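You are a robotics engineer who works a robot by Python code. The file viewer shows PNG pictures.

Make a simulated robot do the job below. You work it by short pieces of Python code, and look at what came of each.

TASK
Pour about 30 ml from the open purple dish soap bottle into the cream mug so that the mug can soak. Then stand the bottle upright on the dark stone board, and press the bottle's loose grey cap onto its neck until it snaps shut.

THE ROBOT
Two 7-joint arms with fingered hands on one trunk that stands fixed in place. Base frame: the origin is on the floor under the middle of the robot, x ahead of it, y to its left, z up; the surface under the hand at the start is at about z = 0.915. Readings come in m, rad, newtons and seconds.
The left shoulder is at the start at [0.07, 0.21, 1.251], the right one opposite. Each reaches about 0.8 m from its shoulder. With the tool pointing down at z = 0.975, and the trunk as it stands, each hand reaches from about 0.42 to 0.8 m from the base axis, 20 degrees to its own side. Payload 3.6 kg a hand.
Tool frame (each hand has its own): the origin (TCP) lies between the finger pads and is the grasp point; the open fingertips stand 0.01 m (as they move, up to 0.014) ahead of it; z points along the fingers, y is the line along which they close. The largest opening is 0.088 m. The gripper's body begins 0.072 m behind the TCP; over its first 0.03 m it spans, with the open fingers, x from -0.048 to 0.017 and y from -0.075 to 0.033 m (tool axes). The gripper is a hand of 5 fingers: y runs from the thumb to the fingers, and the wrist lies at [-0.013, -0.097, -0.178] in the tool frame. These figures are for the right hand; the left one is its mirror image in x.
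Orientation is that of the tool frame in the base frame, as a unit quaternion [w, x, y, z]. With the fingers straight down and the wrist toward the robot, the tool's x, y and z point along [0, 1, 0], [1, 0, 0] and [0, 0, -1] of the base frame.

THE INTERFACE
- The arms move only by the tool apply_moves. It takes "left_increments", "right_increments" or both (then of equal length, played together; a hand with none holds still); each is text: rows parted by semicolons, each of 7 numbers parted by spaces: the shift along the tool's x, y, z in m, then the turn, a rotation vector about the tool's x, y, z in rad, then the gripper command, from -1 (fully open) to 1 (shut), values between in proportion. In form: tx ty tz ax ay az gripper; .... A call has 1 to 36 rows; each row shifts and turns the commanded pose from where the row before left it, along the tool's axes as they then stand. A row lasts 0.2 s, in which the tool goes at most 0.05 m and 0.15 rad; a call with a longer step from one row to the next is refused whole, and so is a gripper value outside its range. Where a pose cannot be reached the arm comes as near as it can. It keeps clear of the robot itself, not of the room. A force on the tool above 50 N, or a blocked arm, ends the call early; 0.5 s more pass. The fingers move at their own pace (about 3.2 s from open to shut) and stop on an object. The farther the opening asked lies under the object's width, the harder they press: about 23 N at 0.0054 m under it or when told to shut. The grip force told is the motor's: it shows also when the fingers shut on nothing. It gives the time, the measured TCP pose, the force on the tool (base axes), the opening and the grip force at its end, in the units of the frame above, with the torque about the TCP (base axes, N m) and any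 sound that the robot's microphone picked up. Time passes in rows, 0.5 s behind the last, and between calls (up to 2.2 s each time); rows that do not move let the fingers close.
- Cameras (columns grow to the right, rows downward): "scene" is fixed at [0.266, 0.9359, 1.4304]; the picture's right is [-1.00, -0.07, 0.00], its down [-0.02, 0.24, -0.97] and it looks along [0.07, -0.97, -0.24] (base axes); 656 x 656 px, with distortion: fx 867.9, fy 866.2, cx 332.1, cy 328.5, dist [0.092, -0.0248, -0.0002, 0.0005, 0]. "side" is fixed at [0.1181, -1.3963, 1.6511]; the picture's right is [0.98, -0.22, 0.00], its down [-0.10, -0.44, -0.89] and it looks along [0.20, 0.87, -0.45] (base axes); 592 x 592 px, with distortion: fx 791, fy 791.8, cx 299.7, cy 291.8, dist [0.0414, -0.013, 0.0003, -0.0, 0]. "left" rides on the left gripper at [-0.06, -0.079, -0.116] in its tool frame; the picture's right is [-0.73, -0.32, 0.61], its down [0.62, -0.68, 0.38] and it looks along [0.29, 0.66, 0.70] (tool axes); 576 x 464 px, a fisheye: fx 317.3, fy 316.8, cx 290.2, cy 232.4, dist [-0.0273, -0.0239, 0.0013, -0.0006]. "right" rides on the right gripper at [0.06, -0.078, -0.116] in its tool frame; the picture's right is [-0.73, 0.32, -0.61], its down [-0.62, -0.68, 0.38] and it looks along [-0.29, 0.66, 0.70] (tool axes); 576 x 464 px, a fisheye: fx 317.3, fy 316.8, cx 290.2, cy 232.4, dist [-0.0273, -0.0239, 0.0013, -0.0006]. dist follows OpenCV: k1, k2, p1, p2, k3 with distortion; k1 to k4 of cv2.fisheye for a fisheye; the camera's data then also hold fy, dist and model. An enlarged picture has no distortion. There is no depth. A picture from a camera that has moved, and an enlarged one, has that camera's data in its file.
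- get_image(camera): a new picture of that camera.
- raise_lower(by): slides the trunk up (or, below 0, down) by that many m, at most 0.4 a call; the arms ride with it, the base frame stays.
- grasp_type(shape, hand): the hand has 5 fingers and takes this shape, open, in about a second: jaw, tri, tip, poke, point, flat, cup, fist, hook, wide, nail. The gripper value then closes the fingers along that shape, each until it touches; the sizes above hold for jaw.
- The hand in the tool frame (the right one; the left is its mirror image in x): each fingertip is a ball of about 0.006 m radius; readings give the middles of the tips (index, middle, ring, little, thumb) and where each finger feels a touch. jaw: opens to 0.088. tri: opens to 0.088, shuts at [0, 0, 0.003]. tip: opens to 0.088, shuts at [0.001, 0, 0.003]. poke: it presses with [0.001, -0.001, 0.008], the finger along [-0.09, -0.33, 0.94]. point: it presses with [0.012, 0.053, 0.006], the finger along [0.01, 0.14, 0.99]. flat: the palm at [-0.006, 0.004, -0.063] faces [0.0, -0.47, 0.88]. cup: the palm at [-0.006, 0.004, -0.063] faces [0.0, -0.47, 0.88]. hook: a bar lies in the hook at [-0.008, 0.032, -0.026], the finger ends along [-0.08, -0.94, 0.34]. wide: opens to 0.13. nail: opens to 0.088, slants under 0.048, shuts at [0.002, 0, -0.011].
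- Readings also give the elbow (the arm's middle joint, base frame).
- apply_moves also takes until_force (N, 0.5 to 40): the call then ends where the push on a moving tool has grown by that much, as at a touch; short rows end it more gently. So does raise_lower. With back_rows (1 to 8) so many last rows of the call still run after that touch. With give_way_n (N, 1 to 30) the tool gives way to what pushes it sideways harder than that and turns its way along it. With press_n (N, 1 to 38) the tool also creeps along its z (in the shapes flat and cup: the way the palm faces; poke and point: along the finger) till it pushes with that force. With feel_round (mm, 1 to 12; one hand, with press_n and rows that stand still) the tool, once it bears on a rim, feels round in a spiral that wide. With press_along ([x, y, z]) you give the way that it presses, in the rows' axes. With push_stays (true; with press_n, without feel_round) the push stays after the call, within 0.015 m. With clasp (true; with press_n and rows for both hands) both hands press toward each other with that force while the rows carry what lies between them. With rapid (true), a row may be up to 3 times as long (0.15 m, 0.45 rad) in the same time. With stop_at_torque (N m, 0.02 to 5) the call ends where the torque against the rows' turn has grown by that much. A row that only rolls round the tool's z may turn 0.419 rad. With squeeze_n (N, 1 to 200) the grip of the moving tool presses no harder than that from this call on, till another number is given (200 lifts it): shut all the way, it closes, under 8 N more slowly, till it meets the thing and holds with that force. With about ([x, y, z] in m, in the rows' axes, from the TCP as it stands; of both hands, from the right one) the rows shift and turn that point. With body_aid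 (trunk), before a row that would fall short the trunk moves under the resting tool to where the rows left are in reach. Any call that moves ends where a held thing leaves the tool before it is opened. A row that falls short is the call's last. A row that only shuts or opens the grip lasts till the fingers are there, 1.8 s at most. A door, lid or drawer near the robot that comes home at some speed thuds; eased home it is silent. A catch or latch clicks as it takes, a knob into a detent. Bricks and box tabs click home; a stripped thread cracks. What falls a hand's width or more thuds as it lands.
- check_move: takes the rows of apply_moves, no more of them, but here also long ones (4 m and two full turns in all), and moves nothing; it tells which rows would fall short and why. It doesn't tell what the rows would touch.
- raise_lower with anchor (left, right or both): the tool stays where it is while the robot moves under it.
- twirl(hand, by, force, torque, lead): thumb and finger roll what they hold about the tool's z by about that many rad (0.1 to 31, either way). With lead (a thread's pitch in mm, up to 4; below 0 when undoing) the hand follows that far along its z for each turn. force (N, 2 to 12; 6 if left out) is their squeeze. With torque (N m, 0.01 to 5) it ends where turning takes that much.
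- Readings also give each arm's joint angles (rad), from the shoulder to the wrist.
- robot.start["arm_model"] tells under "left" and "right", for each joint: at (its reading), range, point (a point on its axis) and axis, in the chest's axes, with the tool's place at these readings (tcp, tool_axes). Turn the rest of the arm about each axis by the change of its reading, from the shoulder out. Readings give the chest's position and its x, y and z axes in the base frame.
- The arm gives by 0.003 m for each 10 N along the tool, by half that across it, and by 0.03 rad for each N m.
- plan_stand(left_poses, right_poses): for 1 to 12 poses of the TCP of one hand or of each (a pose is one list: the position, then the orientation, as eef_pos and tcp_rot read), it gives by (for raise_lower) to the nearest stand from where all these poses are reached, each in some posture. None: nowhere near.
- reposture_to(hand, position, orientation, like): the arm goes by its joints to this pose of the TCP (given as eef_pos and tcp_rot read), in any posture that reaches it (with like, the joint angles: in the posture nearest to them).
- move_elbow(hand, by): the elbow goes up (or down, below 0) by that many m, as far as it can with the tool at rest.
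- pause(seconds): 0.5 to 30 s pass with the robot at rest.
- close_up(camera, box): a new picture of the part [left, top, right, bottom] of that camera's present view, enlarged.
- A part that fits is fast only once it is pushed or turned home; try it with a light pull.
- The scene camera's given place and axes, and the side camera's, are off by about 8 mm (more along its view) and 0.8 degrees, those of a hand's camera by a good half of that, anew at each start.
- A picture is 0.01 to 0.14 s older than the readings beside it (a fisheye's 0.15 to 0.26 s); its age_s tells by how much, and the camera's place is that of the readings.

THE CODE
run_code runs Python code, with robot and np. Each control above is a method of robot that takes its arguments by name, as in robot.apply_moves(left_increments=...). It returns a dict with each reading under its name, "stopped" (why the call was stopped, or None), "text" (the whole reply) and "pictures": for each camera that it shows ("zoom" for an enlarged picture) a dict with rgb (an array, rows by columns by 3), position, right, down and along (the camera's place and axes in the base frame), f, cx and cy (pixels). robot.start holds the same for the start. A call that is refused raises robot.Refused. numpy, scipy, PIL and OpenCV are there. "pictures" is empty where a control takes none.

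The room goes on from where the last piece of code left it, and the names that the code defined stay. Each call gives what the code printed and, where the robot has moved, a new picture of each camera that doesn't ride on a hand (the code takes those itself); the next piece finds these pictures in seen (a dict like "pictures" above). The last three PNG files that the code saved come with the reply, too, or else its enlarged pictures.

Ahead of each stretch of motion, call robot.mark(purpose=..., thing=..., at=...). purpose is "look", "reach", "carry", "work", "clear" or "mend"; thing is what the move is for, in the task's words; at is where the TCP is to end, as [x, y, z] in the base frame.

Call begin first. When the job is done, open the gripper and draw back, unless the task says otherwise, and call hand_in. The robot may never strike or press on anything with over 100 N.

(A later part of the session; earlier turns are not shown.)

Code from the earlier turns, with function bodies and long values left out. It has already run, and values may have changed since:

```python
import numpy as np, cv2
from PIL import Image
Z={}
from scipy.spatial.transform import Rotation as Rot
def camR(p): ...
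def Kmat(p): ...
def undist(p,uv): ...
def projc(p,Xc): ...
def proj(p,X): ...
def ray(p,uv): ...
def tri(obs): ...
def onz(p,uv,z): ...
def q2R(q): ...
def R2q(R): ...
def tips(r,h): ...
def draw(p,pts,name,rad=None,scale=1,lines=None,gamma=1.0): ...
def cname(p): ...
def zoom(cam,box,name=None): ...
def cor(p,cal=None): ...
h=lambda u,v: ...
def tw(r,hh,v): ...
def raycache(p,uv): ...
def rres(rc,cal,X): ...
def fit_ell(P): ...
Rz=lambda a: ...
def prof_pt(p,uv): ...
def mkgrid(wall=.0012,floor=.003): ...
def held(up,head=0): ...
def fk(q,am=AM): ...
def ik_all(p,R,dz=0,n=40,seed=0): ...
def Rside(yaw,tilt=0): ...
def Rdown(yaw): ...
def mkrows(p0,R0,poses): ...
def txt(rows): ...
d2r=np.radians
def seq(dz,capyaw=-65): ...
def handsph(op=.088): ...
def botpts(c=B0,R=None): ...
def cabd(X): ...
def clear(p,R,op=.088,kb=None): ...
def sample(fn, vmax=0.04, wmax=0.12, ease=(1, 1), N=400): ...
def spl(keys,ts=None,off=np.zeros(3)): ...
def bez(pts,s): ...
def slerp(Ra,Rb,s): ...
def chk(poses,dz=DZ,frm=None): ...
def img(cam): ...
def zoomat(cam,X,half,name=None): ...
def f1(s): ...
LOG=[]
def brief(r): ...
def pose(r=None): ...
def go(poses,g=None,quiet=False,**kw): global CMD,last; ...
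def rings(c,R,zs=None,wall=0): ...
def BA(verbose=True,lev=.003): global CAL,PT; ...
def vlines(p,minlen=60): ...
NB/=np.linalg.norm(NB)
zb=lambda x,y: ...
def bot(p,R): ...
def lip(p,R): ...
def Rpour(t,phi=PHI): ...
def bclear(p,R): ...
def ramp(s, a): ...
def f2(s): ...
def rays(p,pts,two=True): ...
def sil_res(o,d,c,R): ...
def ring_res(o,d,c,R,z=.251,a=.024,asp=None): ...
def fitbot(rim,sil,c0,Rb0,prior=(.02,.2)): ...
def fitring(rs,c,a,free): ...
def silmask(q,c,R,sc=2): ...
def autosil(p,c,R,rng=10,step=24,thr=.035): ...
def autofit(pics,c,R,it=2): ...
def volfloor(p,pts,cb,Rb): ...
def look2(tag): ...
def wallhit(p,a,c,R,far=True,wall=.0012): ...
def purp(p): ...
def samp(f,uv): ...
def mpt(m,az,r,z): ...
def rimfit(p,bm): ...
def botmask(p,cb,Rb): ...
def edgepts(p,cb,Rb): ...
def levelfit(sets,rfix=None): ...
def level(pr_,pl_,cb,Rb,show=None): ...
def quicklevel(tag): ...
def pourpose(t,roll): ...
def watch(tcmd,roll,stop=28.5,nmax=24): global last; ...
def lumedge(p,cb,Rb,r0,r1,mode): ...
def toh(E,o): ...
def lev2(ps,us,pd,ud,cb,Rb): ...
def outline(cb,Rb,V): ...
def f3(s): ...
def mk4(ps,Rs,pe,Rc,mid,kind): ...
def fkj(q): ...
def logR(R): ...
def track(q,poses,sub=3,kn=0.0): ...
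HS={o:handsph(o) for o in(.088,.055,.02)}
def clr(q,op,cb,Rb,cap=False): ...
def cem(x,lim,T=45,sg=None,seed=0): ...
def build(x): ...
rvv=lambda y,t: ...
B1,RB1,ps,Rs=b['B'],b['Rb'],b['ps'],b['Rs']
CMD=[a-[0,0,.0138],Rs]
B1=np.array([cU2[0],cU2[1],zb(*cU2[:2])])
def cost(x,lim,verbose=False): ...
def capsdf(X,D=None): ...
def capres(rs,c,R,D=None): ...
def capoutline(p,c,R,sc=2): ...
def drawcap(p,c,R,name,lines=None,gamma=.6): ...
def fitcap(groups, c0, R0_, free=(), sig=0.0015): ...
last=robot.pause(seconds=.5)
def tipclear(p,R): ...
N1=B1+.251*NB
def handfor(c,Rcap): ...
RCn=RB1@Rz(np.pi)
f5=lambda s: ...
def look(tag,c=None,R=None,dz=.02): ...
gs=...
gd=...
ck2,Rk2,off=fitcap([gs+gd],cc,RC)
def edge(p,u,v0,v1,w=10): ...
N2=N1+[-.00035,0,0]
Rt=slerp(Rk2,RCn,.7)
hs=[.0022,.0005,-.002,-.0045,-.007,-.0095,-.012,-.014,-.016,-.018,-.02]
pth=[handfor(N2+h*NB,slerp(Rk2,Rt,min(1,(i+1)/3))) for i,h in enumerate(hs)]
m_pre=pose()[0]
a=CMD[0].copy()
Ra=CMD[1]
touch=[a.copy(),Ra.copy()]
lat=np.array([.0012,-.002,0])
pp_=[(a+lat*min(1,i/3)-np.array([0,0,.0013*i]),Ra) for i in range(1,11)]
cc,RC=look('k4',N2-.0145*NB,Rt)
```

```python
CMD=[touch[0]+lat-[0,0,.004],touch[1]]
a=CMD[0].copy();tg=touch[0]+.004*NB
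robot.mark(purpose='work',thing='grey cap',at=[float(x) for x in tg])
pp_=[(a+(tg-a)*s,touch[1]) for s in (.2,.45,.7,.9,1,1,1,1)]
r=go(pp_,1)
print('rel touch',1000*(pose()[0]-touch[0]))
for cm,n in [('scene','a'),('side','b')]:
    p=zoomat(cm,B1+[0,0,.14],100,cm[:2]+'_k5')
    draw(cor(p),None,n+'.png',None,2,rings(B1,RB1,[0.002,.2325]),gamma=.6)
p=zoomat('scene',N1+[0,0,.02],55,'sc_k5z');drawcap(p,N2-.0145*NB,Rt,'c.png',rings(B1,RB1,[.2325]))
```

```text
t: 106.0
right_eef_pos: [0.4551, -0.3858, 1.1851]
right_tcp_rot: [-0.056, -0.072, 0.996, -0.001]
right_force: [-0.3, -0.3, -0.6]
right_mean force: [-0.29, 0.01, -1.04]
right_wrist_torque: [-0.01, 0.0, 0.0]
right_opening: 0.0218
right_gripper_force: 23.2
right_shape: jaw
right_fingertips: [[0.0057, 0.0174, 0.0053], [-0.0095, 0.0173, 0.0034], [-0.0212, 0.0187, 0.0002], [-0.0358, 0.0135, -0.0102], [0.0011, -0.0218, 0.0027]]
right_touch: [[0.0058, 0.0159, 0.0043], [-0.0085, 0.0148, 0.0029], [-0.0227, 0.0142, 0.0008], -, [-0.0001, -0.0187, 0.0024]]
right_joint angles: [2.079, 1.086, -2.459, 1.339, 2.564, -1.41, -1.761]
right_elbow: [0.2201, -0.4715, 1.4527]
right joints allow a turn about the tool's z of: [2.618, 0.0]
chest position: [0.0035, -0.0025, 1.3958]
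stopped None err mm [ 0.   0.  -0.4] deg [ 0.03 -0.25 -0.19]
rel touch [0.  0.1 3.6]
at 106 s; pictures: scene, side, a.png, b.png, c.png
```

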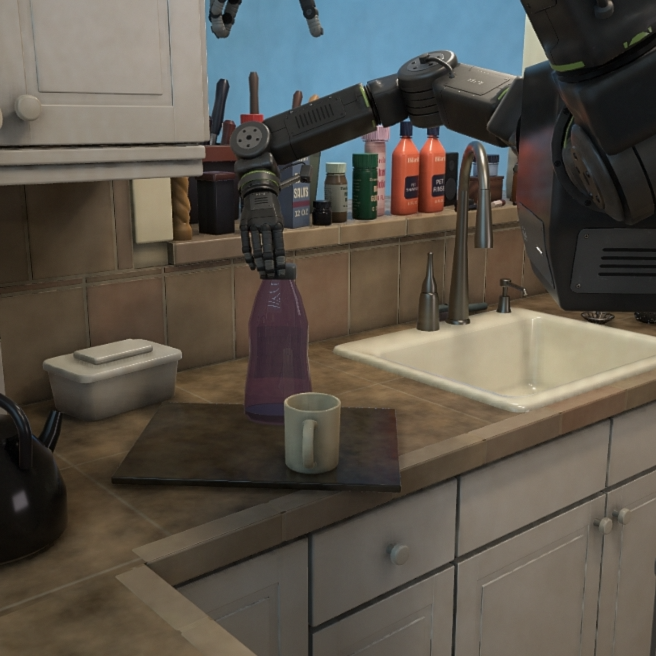

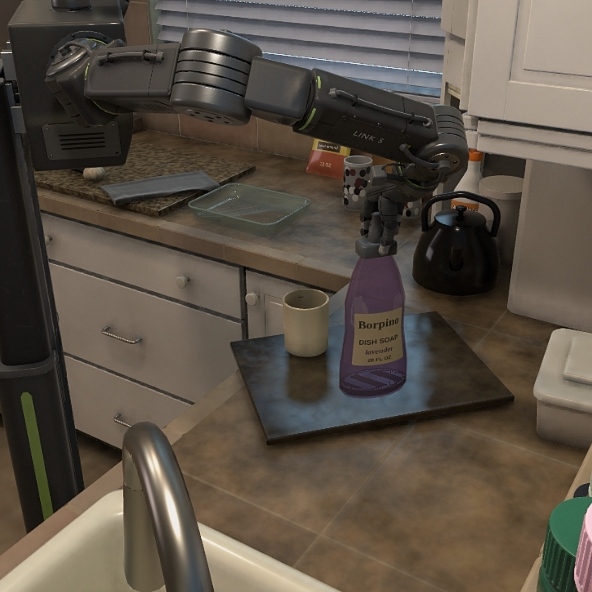

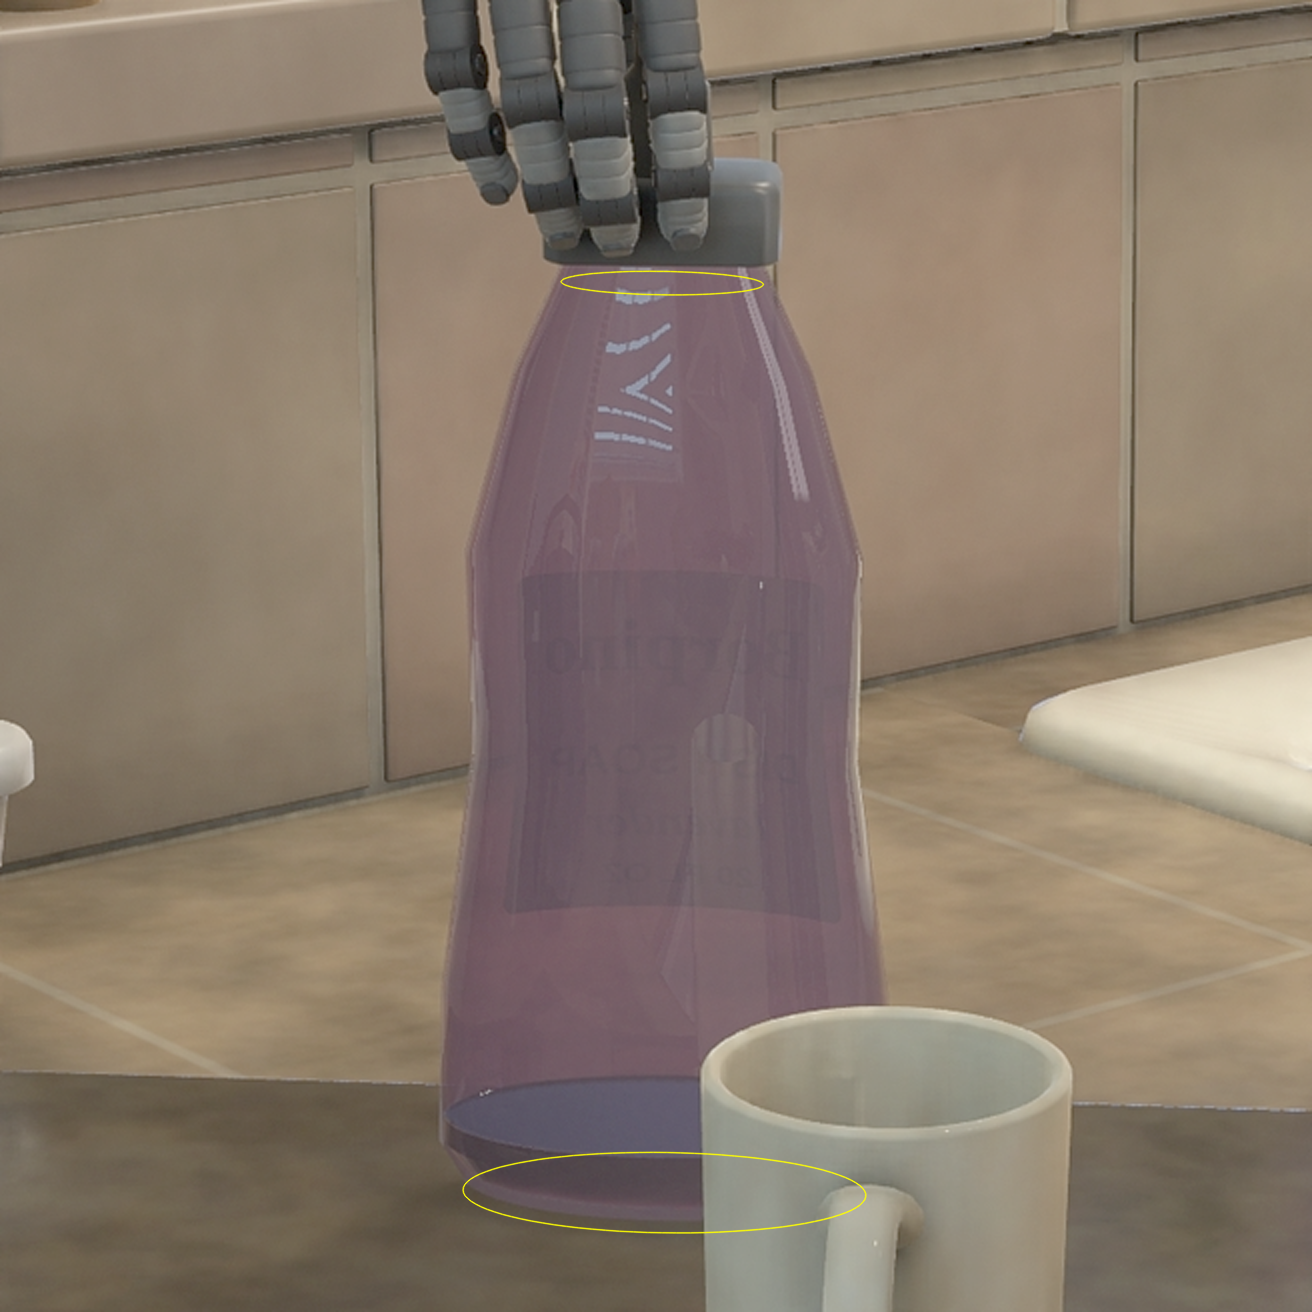

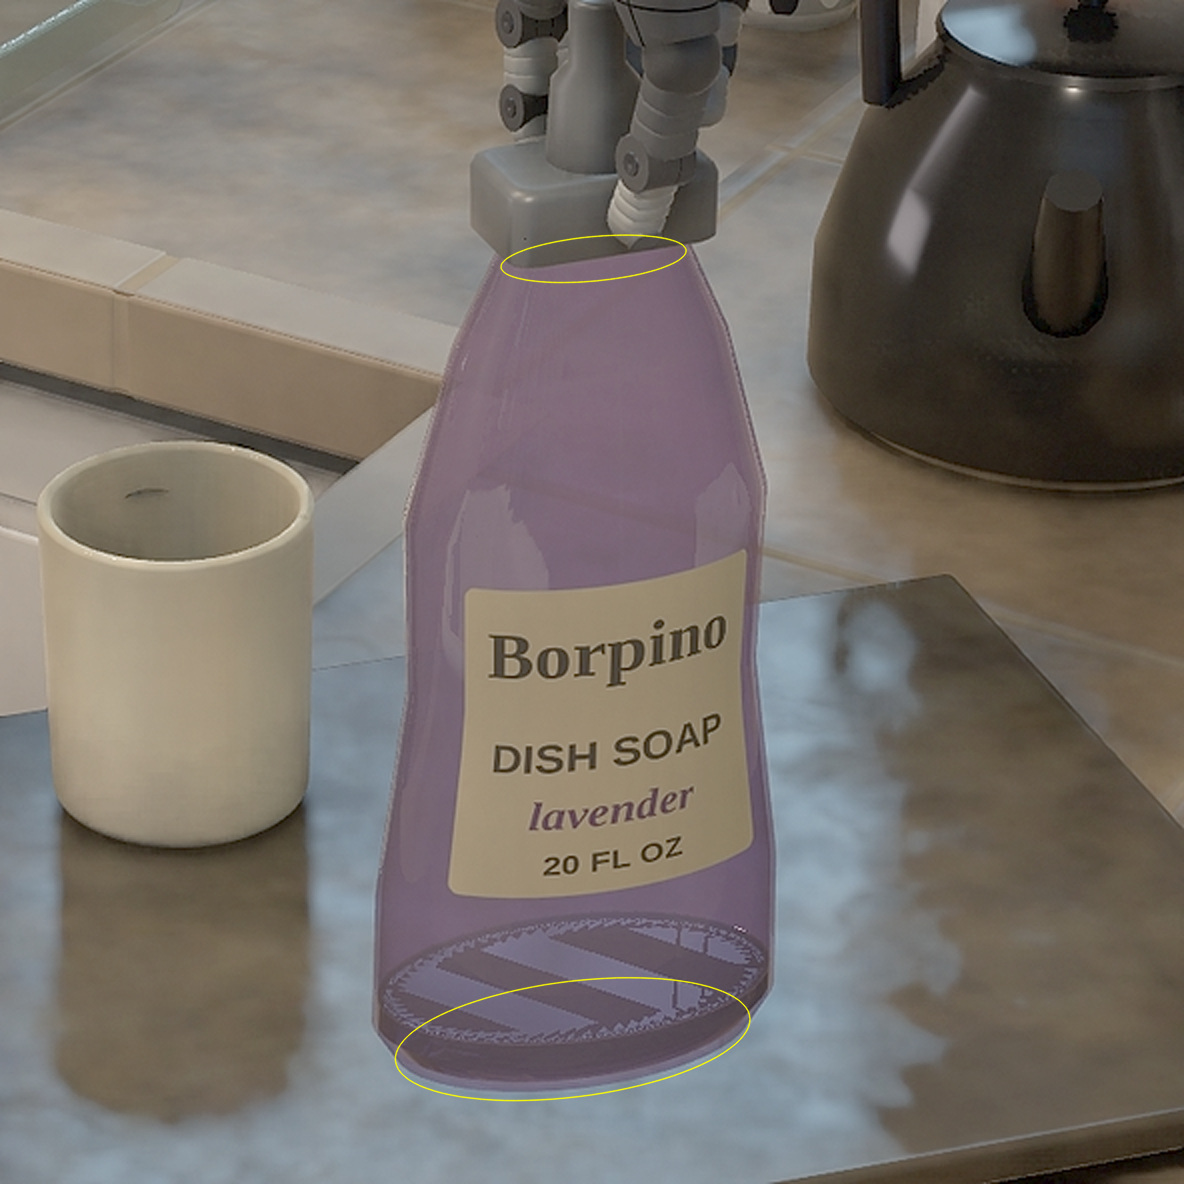

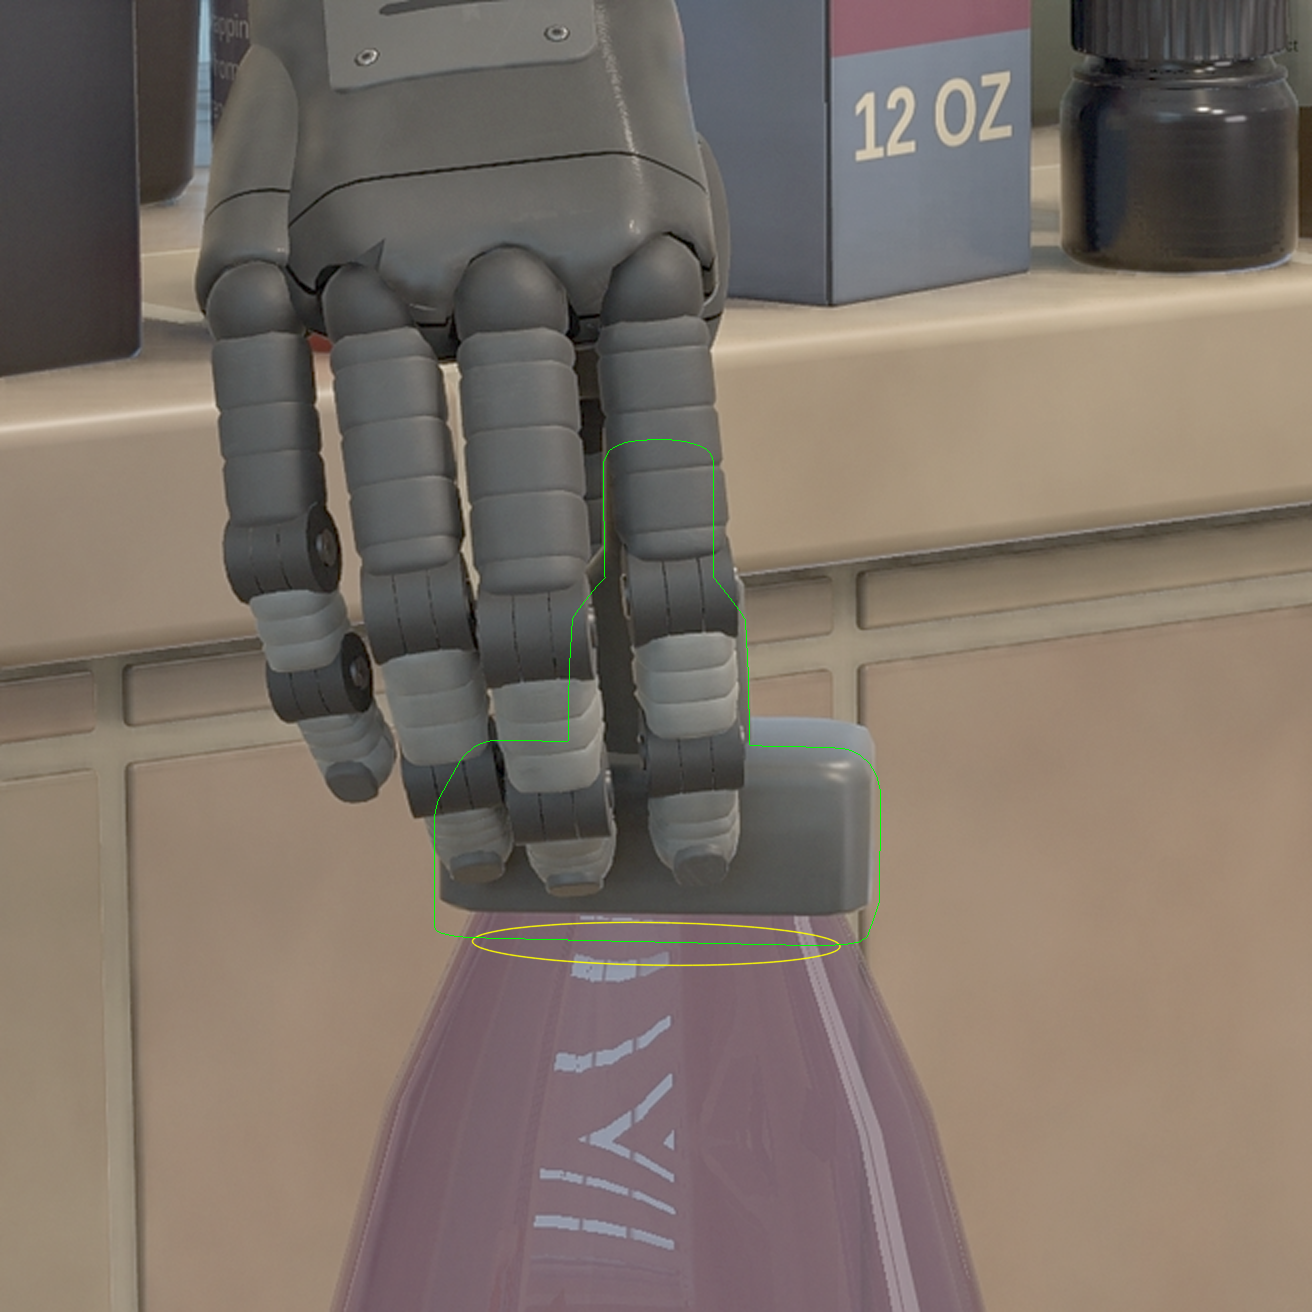

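```python
q=np.array(last['right_joint angles'])
a=touch[0]-.0004*NB;Ra=touch[1]
cc=N2-.0148*NB
# cap surface points
gx,gy,gz=np.meshgrid(np.linspace(-.028,.028,29),np.linspace(-.017,.017,18),np.linspace(0,.02,11));box=np.c_[gx.ravel(),gy.ravel(),gz.ravel()]
t=np.linspace(0,2*np.pi,36);st=np.concatenate([np.c_[r_*np.cos(t),r_*np.sin(t),np.full(36,z)] for z in np.linspace(.02,.0615,25) for r_ in [np.interp(z,[.02,.04,.046,.0615],[.012,.0115,.0072,.0072]),.003]])
from scipy.spatial import cKDTree
KC=cKDTree(np.r_[box,st]@Rt.T+cc)
pe=np.array([.36,-.385,1.30]);Re=Rot.from_rotvec([0,-d2r(28),0]).as_matrix()@Ra
f6=lambda s:(bez([a,a+[0,0,.05],a+[-.02,0,.105],pe],s),slerp(Ra,Re,s))
p6=sample(f6,.025,.1)
print(chk([(a,Ra)]+p6,0,CMD))
Q,E=track(q,p6,3,.1)
for k,qq,e in zip([(a,Ra)]+p6,np.r_[[q],Q],np.r_[0,E]):
    out=[]
    for op in (.055,.088):
        s=HS[op];X=k[0]+s[:,:3]@k[1].T;out.append((KC.query(X)[0]-s[:,3]).min())
    print(np.round(k[0],3),np.round(out,4),np.round(qq,2),round(e,4),np.round(clr(qq,.088,B1,RB1),3))
```

```text
right hand would fall short: row 7, 8, 9, 10 (row 7: joint 3, 6 at its end (1 is at the shoulder); short by 0.015 m and 0.035 rad; another posture of the arm reaches the last pose; with body_aid the robot looks for a place from which the rows are in reach)
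[ 0.455 -0.386  1.181] [0.0067 0.0077] [ 2.08  1.09 -2.46  1.34  2.56 -1.41 -1.76] 0.0 [0.027   inf 0.044 0.259]
[ 0.455 -0.386  1.189] [0.0071 0.0144] [ 2.06  1.1  -2.42  1.34  2.54 -1.41 -1.76] 0.0 [0.028   inf 0.044 0.261]
[ 0.453 -0.386  1.206] [0.0128 0.0206] [ 2.12  1.16 -2.39  1.4   2.49 -1.41 -1.73] 0.0 [0.034   inf 0.048 0.269]
[ 0.448 -0.386  1.229] [0.0173 0.0313] [ 2.21  1.24 -2.38  1.49  2.43 -1.4  -1.69] 0.0 [0.049   inf 0.061 0.279]
[ 0.438 -0.386  1.25 ] [0.0257 0.039 ] [ 2.31  1.33 -2.36  1.59  2.36 -1.41 -1.64] 0.0 [0.068   inf 0.079 0.289]
[ 0.424 -0.386  1.269] [0.0439 0.0533] [ 2.5   1.42 -2.45  1.69  2.3  -1.41 -1.6 ] 0.0 [0.087   inf 0.102 0.296]
[ 0.405 -0.386  1.283] [0.064 0.071] [ 2.67  1.48 -2.56  1.74  2.26 -1.41 -1.6 ] 0.0159 [0.094   inf 0.116 0.3  ]
[ 0.384 -0.385  1.294] [0.0835 0.0896] [ 2.67  1.51 -2.56  1.7   2.25 -1.41 -1.68] 0.053 [0.083   inf 0.114 0.301]
[ 0.368 -0.385  1.298] [0.0966 0.1027] [ 2.67  1.53 -2.56  1.67  2.23 -1.41 -1.73] 0.0775 [0.076   inf 0.112 0.302]
[ 0.36  -0.385  1.3  ] [0.1032 0.1094] [ 2.67  1.54 -2.56  1.66  2.23 -1.41 -1.75] 0.0892 [0.072   inf 0.112 0.302]
at 106 s; pictures: scene, side
```

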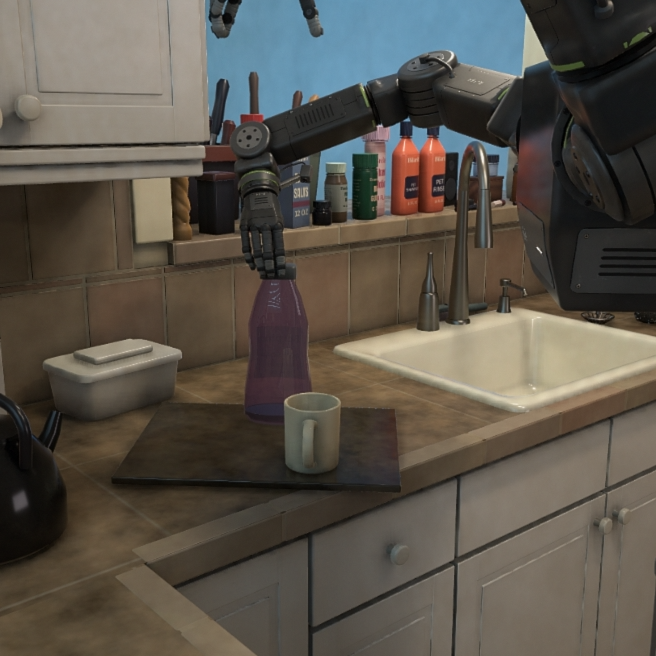

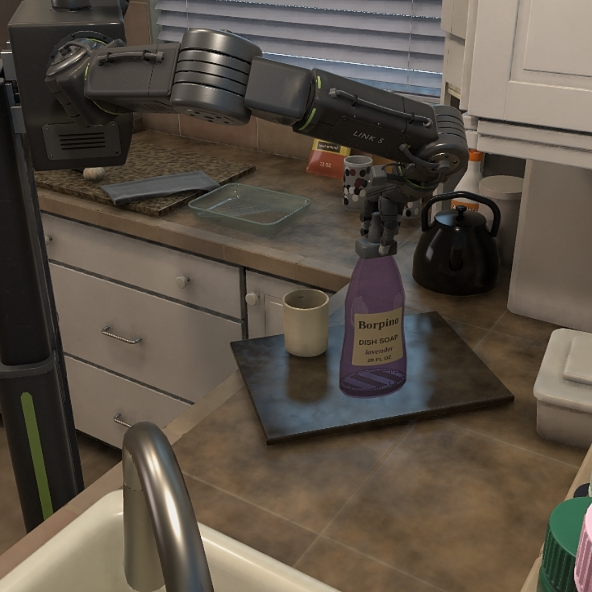

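```python
best={}
for name,(pe,pit,yw) in {'A':([.37,-.385,1.31],50,0),'B':([.37,-.385,1.31],35,-35),'C':([.365,-.385,1.31],25,-50)}.items():
    pe=np.array(pe);Re=Rot.from_rotvec([0,-d2r(pit),0]).as_matrix()@Rz(d2r(yw))@Ra
    f6=lambda s:(bez([a,a+[0,0,.05],a+[-.015,0,.11],pe],s),slerp(Ra,Re,bez([0,.15,.66,1],s)))
    p6=sample(f6,.025,.12);best[name]=p6
    print(name,len(p6),chk([(a,Ra)]+p6,0,CMD))
    Q,E=track(q,p6,3,.1)
    for k,qq,e in zip(p6,Q,E):
        out=[]
        for op in (.055,.088):
            s=HS[op];X=k[0]+s[:,:3]@k[1].T;out.append((KC.query(X)[0]-s[:,3]).min())
        print(np.round(k[0],3),np.round(out,4),np.round(qq,2),round(e,4),np.round(clr(qq,.088,B1,RB1),3),np.round(fkj(qq)[2][3],2))
```

```text
A 10 every row is in reach
[ 0.455 -0.386  1.189] [0.0071 0.0144] [ 2.06  1.1  -2.43  1.34  2.55 -1.41 -1.76] 0.0 [0.028   inf 0.044 0.26 ] [ 0.22 -0.48  1.45]
[ 0.454 -0.386  1.206] [0.0129 0.0206] [ 2.12  1.16 -2.4   1.4   2.49 -1.4  -1.73] 0.0 [0.034   inf 0.048 0.269] [ 0.2  -0.48  1.45]
[ 0.45  -0.386  1.228] [0.0173 0.0313] [ 2.22  1.26 -2.37  1.51  2.41 -1.37 -1.7 ] 0.0 [0.049   inf 0.064 0.281] [ 0.17 -0.5   1.45]
[ 0.443 -0.386  1.247] [0.0232 0.0375] [ 2.32  1.36 -2.35  1.62  2.32 -1.35 -1.67] 0.0 [0.066   inf 0.084 0.292] [ 0.14 -0.51  1.44]
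[ 0.435 -0.386  1.264] [0.0368 0.0478] [ 2.4   1.48 -2.32  1.73  2.24 -1.34 -1.64] 0.0 [0.08    inf 0.106 0.3  ] [ 0.12 -0.51  1.42]
[ 0.424 -0.386  1.278] [0.0522 0.0609] [ 2.47  1.6  -2.27  1.83  2.15 -1.35 -1.62] 0.0 [0.094   inf 0.127 0.303] [ 0.09 -0.52  1.39]
[ 0.411 -0.385  1.291] [0.0685 0.0758] [ 2.5   1.73 -2.19  1.94  2.08 -1.36 -1.61] 0.0 [0.108   inf 0.147 0.303] [ 0.07 -0.52  1.37]
[ 0.393 -0.385  1.302] [0.0862 0.0925] [ 2.49  1.86 -2.09  2.04  2.03 -1.38 -1.62] 0.0 [0.122   inf 0.163 0.297] [ 0.04 -0.51  1.34]
[ 0.378 -0.385  1.308] [0.0997 0.1055] [ 2.45  1.95 -2.    2.11  2.02 -1.37 -1.65] 0.0 [0.132   inf 0.177 0.291] [ 0.02 -0.51  1.32]
[ 0.37  -0.385  1.31 ] [0.1064 0.112 ] [ 2.41  1.98 -1.94  2.15  2.03 -1.36 -1.67] 0.0 [0.137   inf 0.185 0.288] [ 0.01 -0.5   1.32]
B 10 every row is in reach
[ 0.455 -0.386  1.189] [0.0072 0.0142] [ 2.06  1.1  -2.43  1.33  2.56 -1.41 -1.75] 0.0 [0.028   inf 0.044 0.26 ] [ 0.22 -0.48  1.45]
[ 0.454 -0.386  1.205] [0.0128 0.0209] [ 2.11  1.16 -2.4   1.39  2.52 -1.4  -1.7 ] 0.0 [0.033   inf 0.051 0.269] [ 0.2  -0.48  1.45]
[ 0.45  -0.386  1.228] [0.0177 0.0315] [ 2.21  1.26 -2.37  1.48  2.47 -1.36 -1.61] 0.0 [0.047   inf 0.068 0.282] [ 0.17 -0.5   1.45]
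[ 0.444 -0.386  1.247] [0.023  0.0374] [ 2.3   1.38 -2.35  1.59  2.39 -1.32 -1.51] 0.0 [0.062   inf 0.079 0.293] [ 0.14 -0.51  1.43]
[ 0.435 -0.386  1.264] [0.0359 0.047 ] [ 2.38  1.51 -2.32  1.69  2.31 -1.29 -1.41] 0.0 [0.076   inf 0.09  0.301] [ 0.11 -0.52  1.41]
[ 0.424 -0.386  1.278] [0.0513 0.0601] [ 2.44  1.64 -2.26  1.8   2.21 -1.27 -1.3 ] 0.0 [0.09    inf 0.105 0.304] [ 0.08 -0.52  1.39]
[ 0.41  -0.385  1.291] [0.0678 0.0754] [ 2.47  1.77 -2.18  1.91  2.13 -1.26 -1.21] 0.0 [0.104   inf 0.119 0.301] [ 0.06 -0.52  1.36]
[ 0.393 -0.385  1.302] [0.0842 0.0907] [ 2.46  1.91 -2.08  2.02  2.06 -1.25 -1.13] 0.0 [0.119   inf 0.134 0.294] [ 0.03 -0.51  1.33]
[ 0.378 -0.385  1.308] [0.0965 0.102 ] [ 2.44  2.   -2.    2.1   2.02 -1.24 -1.09] 0.0 [0.13    inf 0.148 0.286] [ 0.01 -0.5   1.31]
[ 0.37  -0.385  1.31 ] [0.1026 0.1076] [ 2.42  2.04 -1.96  2.14  2.02 -1.23 -1.07] 0.0 [0.136   inf 0.155 0.282] [ 0.  -0.5  1.3]
C 11 every row is in reach
[ 0.455 -0.386  1.189] [0.0072 0.0141] [ 2.06  1.1  -2.43  1.33  2.56 -1.41 -1.75] 0.0 [0.028   inf 0.044 0.26 ] [ 0.22 -0.47  1.45]
[ 0.454 -0.386  1.205] [0.0128 0.0208] [ 2.11  1.15 -2.4   1.38  2.53 -1.4  -1.67] 0.0 [0.033   inf 0.05  0.269] [ 0.2  -0.48  1.45]
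[ 0.45  -0.386  1.226] [0.0178 0.0312] [ 2.19  1.25 -2.38  1.46  2.48 -1.36 -1.56] 0.0 [0.045   inf 0.065 0.28 ] [ 0.18 -0.5   1.45]
[ 0.445 -0.386  1.243] [0.0213 0.0366] [ 2.27  1.35 -2.36  1.55  2.42 -1.32 -1.44] 0.0 [0.058   inf 0.072 0.291] [ 0.15 -0.51  1.44]
[ 0.438 -0.386  1.258] [0.0316 0.0444] [ 2.35  1.46 -2.33  1.64  2.35 -1.29 -1.32] 0.0 [0.071   inf 0.078 0.298] [ 0.12 -0.51  1.42]
[ 0.429 -0.386  1.271] [0.043  0.0534] [ 2.42  1.57 -2.3   1.74  2.25 -1.26 -1.18] 0.0 [0.084   inf 0.089 0.303] [ 0.1  -0.52  1.4 ]
[ 0.418 -0.386  1.283] [0.0554 0.0636] [ 2.46  1.69 -2.23  1.84  2.15 -1.25 -1.05] 0.0 [0.096   inf 0.1   0.303] [ 0.08 -0.52  1.37]
[ 0.404 -0.385  1.293] [0.0684 0.0748] [ 2.47  1.8  -2.15  1.94  2.06 -1.25 -0.92] 0.0 [0.11  inf 0.11 0.3 ] [ 0.05 -0.52  1.35]
[ 0.387 -0.385  1.303] [0.0825 0.087 ] [ 2.45  1.92 -2.05  2.05  1.99 -1.25 -0.81] 0.0 [0.125   inf 0.125 0.293] [ 0.03 -0.51  1.33]
[ 0.373 -0.385  1.308] [0.0931 0.0963] [ 2.43  2.   -1.97  2.13  1.95 -1.24 -0.74] 0.0 [0.136   inf 0.138 0.286] [ 0.01 -0.5   1.31]
[ 0.365 -0.385  1.31 ] [0.0986 0.101 ] [ 2.4   2.03 -1.93  2.17  1.93 -1.23 -0.71] 0.0 [0.14    inf 0.145 0.283] [ 0.   -0.5   1.31]
at 106 s; pictures: scene, side
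```

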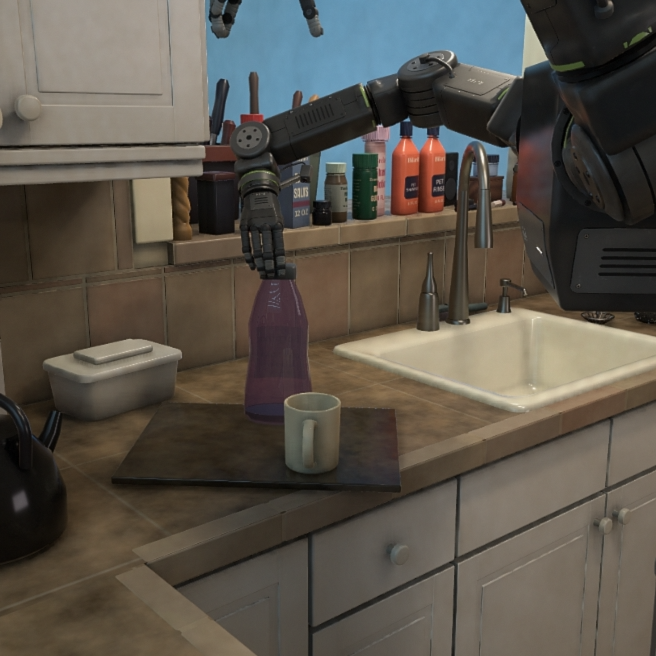

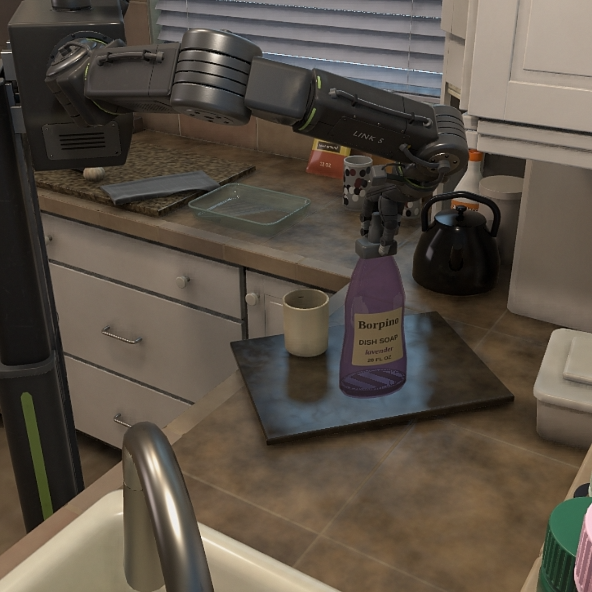

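```python
p6=best['B']
robot.mark(purpose='work',thing='grey cap',at=[float(x) for x in a])
s0=CMD[0].copy()
r=go([(s0+(a-s0)*s,Ra) for s in (.35,.75,1)],1)
fz=r['right_force'][2];print('fz',fz,'rel touch',1000*(pose()[0]-touch[0]))
if not r['stopped'] and -.9<fz<4:
    robot.mark(purpose='clear',thing='purple dish soap bottle',at=[float(x) for x in p6[-1][0]])
    r=go([(a,Ra,-.3)]+[(k[0],k[1],-1) for k in p6])
for cm,n in [('scene','a'),('side','b')]:
    p=zoomat(cm,B1+[-.02,.03,.15],125,cm[:2]+'_k6')
    draw(cor(p),None,n+'.png',None,2,None,gamma=.6)
p=zoomat('scene',N1+[0,0,.02],55,'sc_k6z');draw(cor(p),None,'c.png',None,2,None,gamma=.6)
```

```text
t: 106.8
right_eef_pos: [0.4557, -0.3861, 1.1817]
right_tcp_rot: [-0.056, -0.072, 0.996, -0.001]
right_force: [0.0, 1.5, -0.1]
right_wrist_torque: [0.0, 0.03, -0.03]
right_opening: 0.0219
right_gripper_force: 22.5
right_shape: jaw
right_fingertips: [[0.0057, 0.0174, 0.0053], [-0.0095, 0.0173, 0.0034], [-0.023, 0.0174, 0.0002], [-0.0358, 0.0135, -0.0102], [0.0011, -0.0218, 0.0027]]
right_touch: [[0.0062, 0.0142, 0.0039], [-0.0091, 0.0151, 0.003], [-0.0235, 0.0139, 0.0], -, [0.0017, -0.0191, 0.003]]
right_joint angles: [2.07, 1.087, -2.457, 1.34, 2.562, -1.401, -1.765]
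right_elbow: [0.2188, -0.4741, 1.4499]
right joints allow a turn about the tool's z of: [2.618, 0.0]
chest position: [0.0036, -0.0026, 1.3958]
stopped None err mm [ 0.6 -0.2  0.6] deg [ 0.03 -0.25 -0.19]
fz -0.1 rel touch [ 0.6 -0.2  0.2]
t: 110.5
right_eef_pos: [0.3697, -0.3833, 1.3105]
right_tcp_rot: [0.24, 0.214, 0.943, 0.083]
right_force: [-0.6, -0.3, 0.3]
right_wrist_torque: [0.0, 0.01, 0.01]
right_opening: 0.0813
right_gripper_force: 0.0
right_shape: jaw
right_fingertips: [[0.005, 0.0494, 0.0024], [-0.0088, 0.0499, 0.0036], [-0.0222, 0.0502, 0.0], [-0.0371, 0.0479, -0.0162], [0.0004, -0.0509, 0.0006]]
right_joint angles: [2.36, 2.032, -1.911, 2.155, 2.03, -1.208, -1.075]
right_elbow: [-0.0, -0.4986, 1.3103]
right joints allow a turn about the tool's z of: [0.873, -0.524]
chest position: [0.0019, -0.0016, 1.3953]
stopped None err mm [-0.3  1.7  0.5] deg [-0.17 -0.09 -0.1 ]
at 113 s; pictures: scene, side, a.png, b.png, c.png
```

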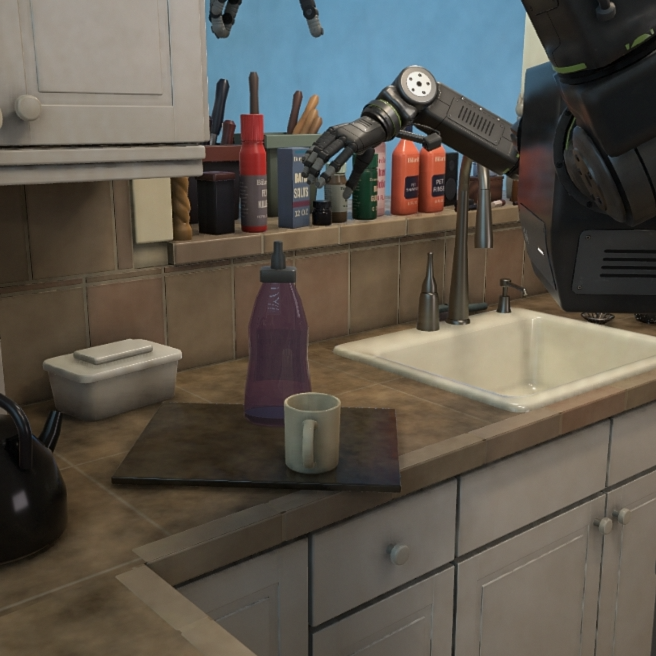

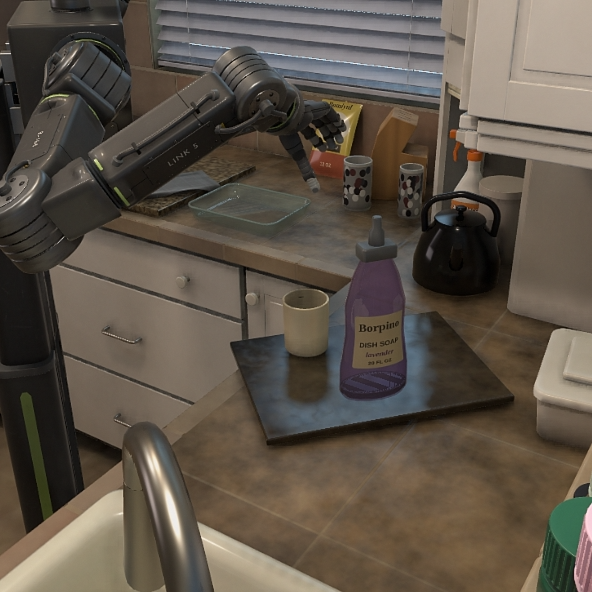

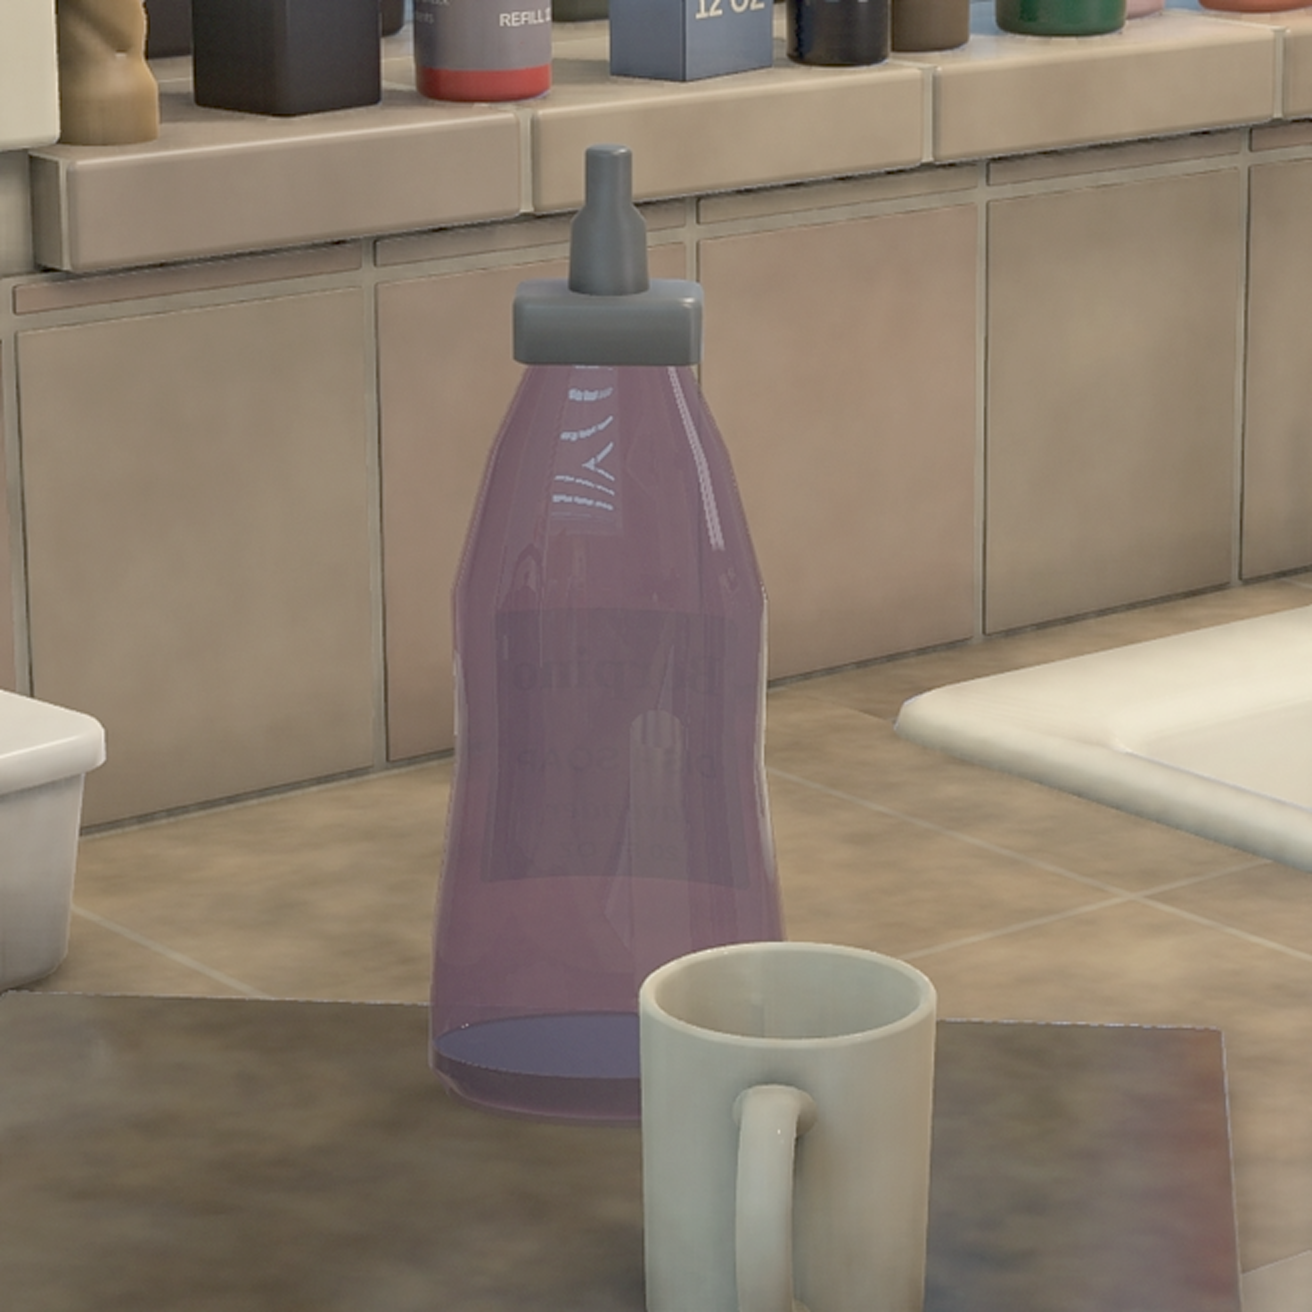

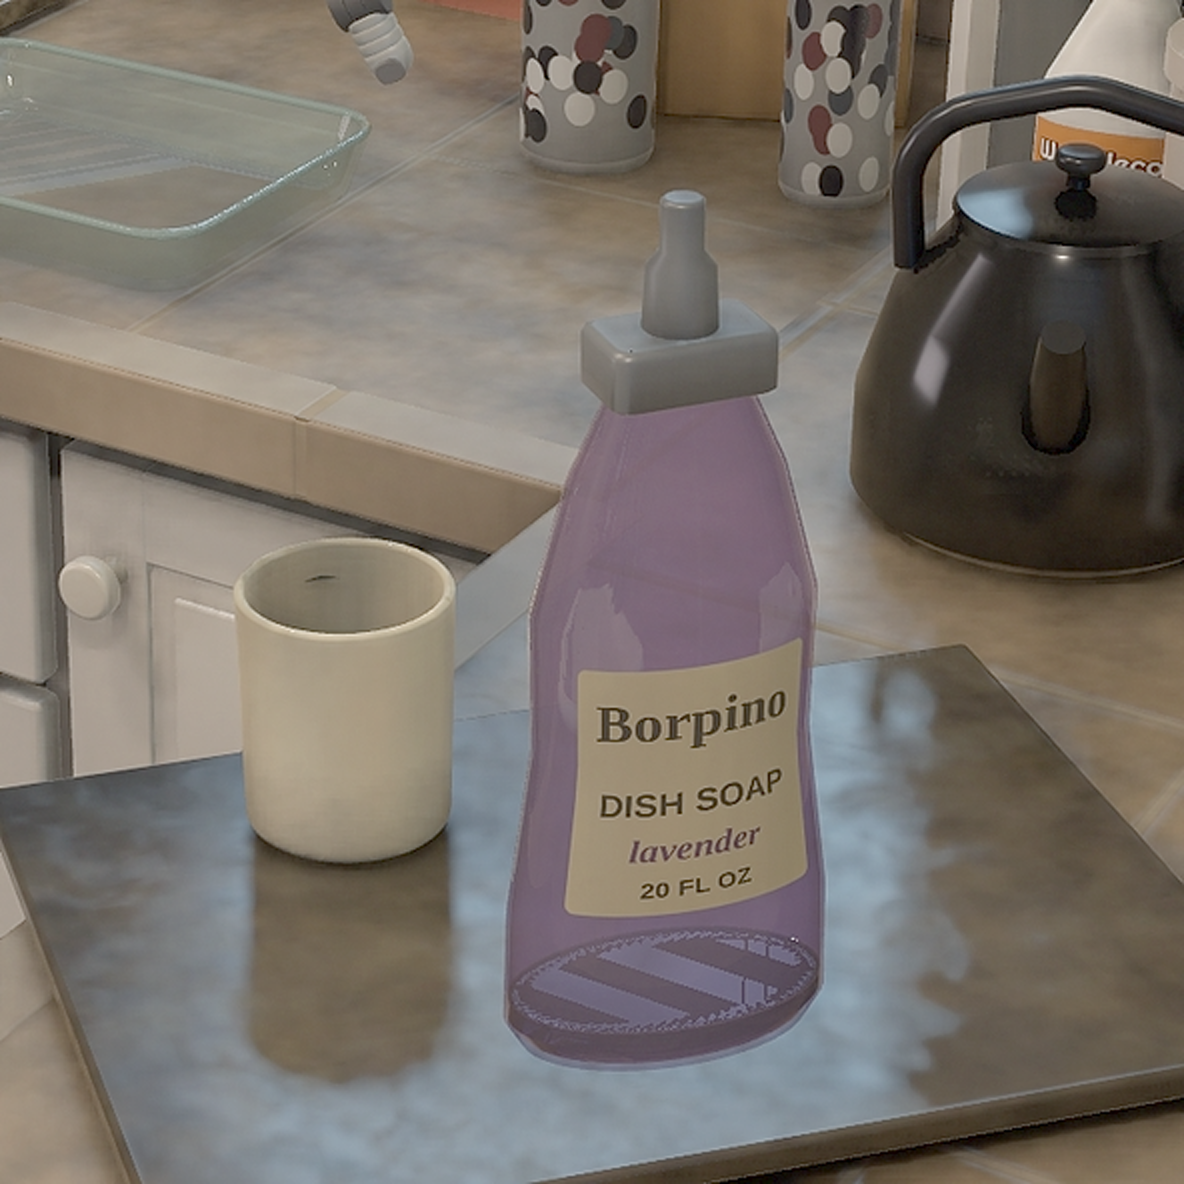

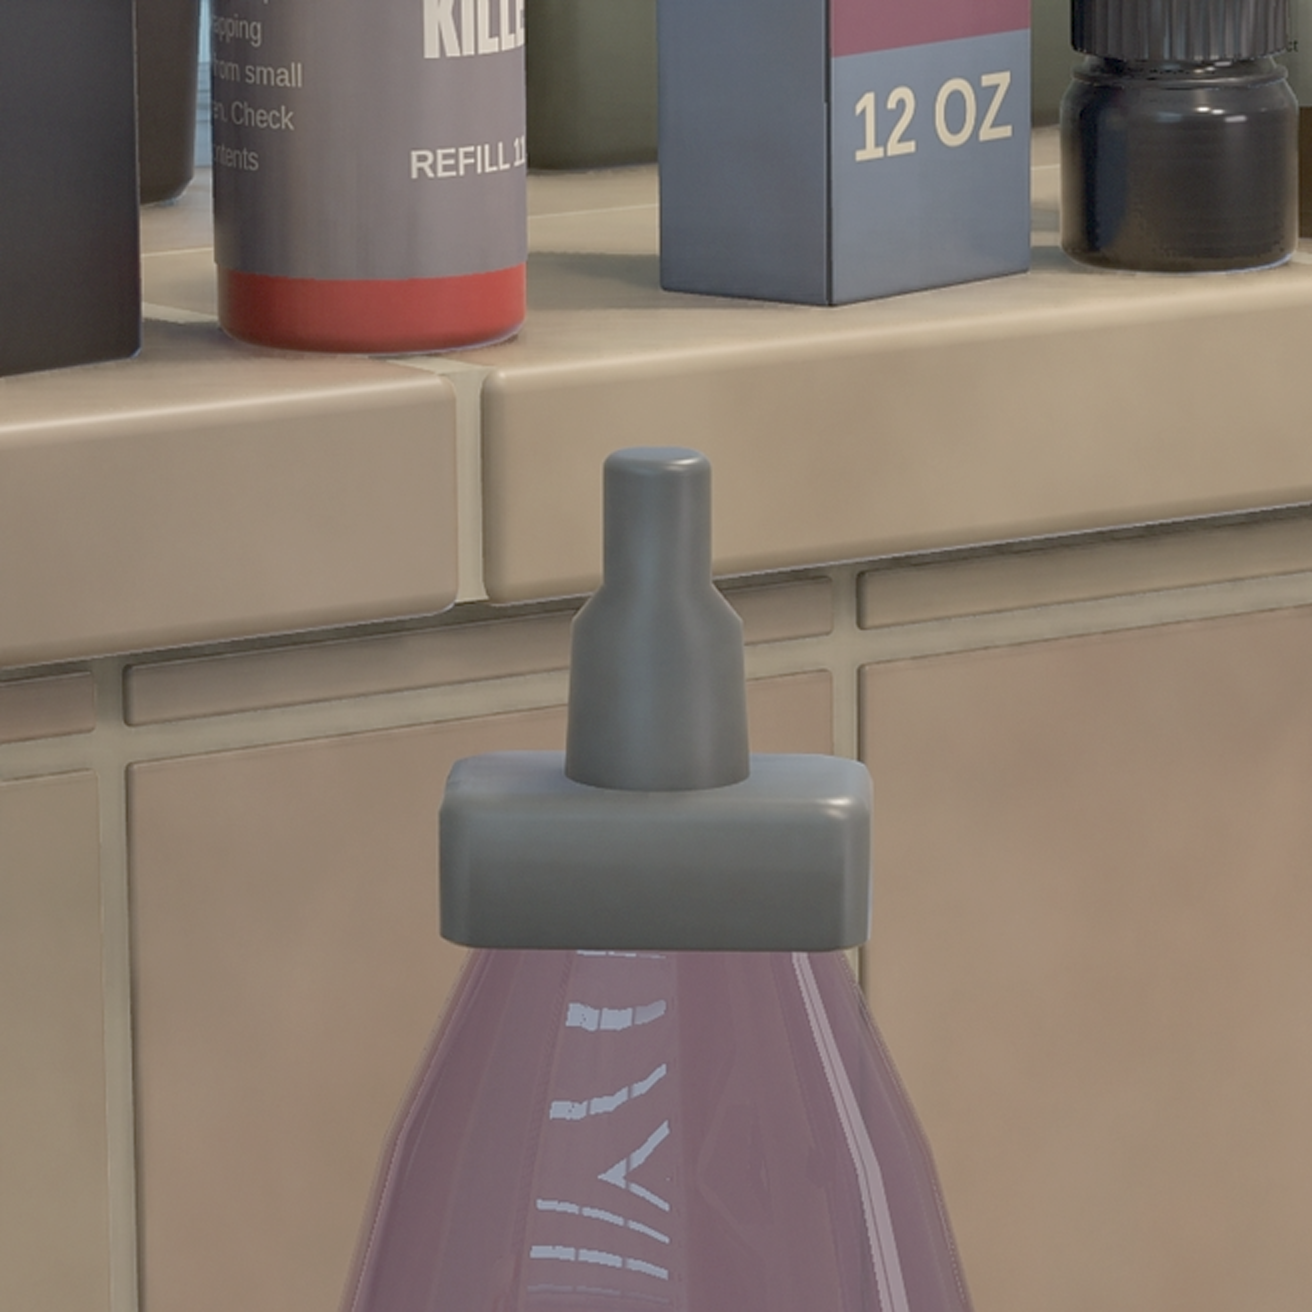

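```python
rows=[]
for cm in ['scene','side']:
    p=img(cm);s_=robot.start['pictures'][cm]['rgb']
    d=cv2.GaussianBlur(np.abs(p['rgb'].astype(float)-s_.astype(float)),(0,0),1)
    rows.append(cv2.resize(np.hstack([s_,p['rgb'],np.clip(d*5,0,255).astype(np.uint8)]),(1776,592)))
Image.fromarray(np.vstack(rows)).save('a.png')
Image.fromarray(np.hstack([draw(cor(img(cm)),None,None,None,1.5,None,gamma=.7) for cm in ['left','right']])).save('b.png')
p=zoomat('scene',N1+[0,0,.02],55,'sc_k7z')
g=lambda p:cv2.cvtColor(p['rgb'],cv2.COLOR_RGB2GRAY).astype(np.float32)
print('cap shift px',cv2.phaseCorrelate(g(Z['sc_k6z'])[360:520,200:460],g(p)[360:520,200:460]))
print([ (r_['t'],l) for r_ in LOG for l in r_['text'].split('\n') if l.startswith('heard')])
pm=zoomat('left',np.array([.385,-.232,.98]),45);draw(cor(pm),None,'c.png',None,1.5,None,gamma=.7)
```

```text
cap shift px ((0.0010089830264803368, -0.009010754106910213), 0.9405776859212804)
[(104.1, 'heard: snap')]
at 118 s; pictures: a.png, b.png, c.png
```

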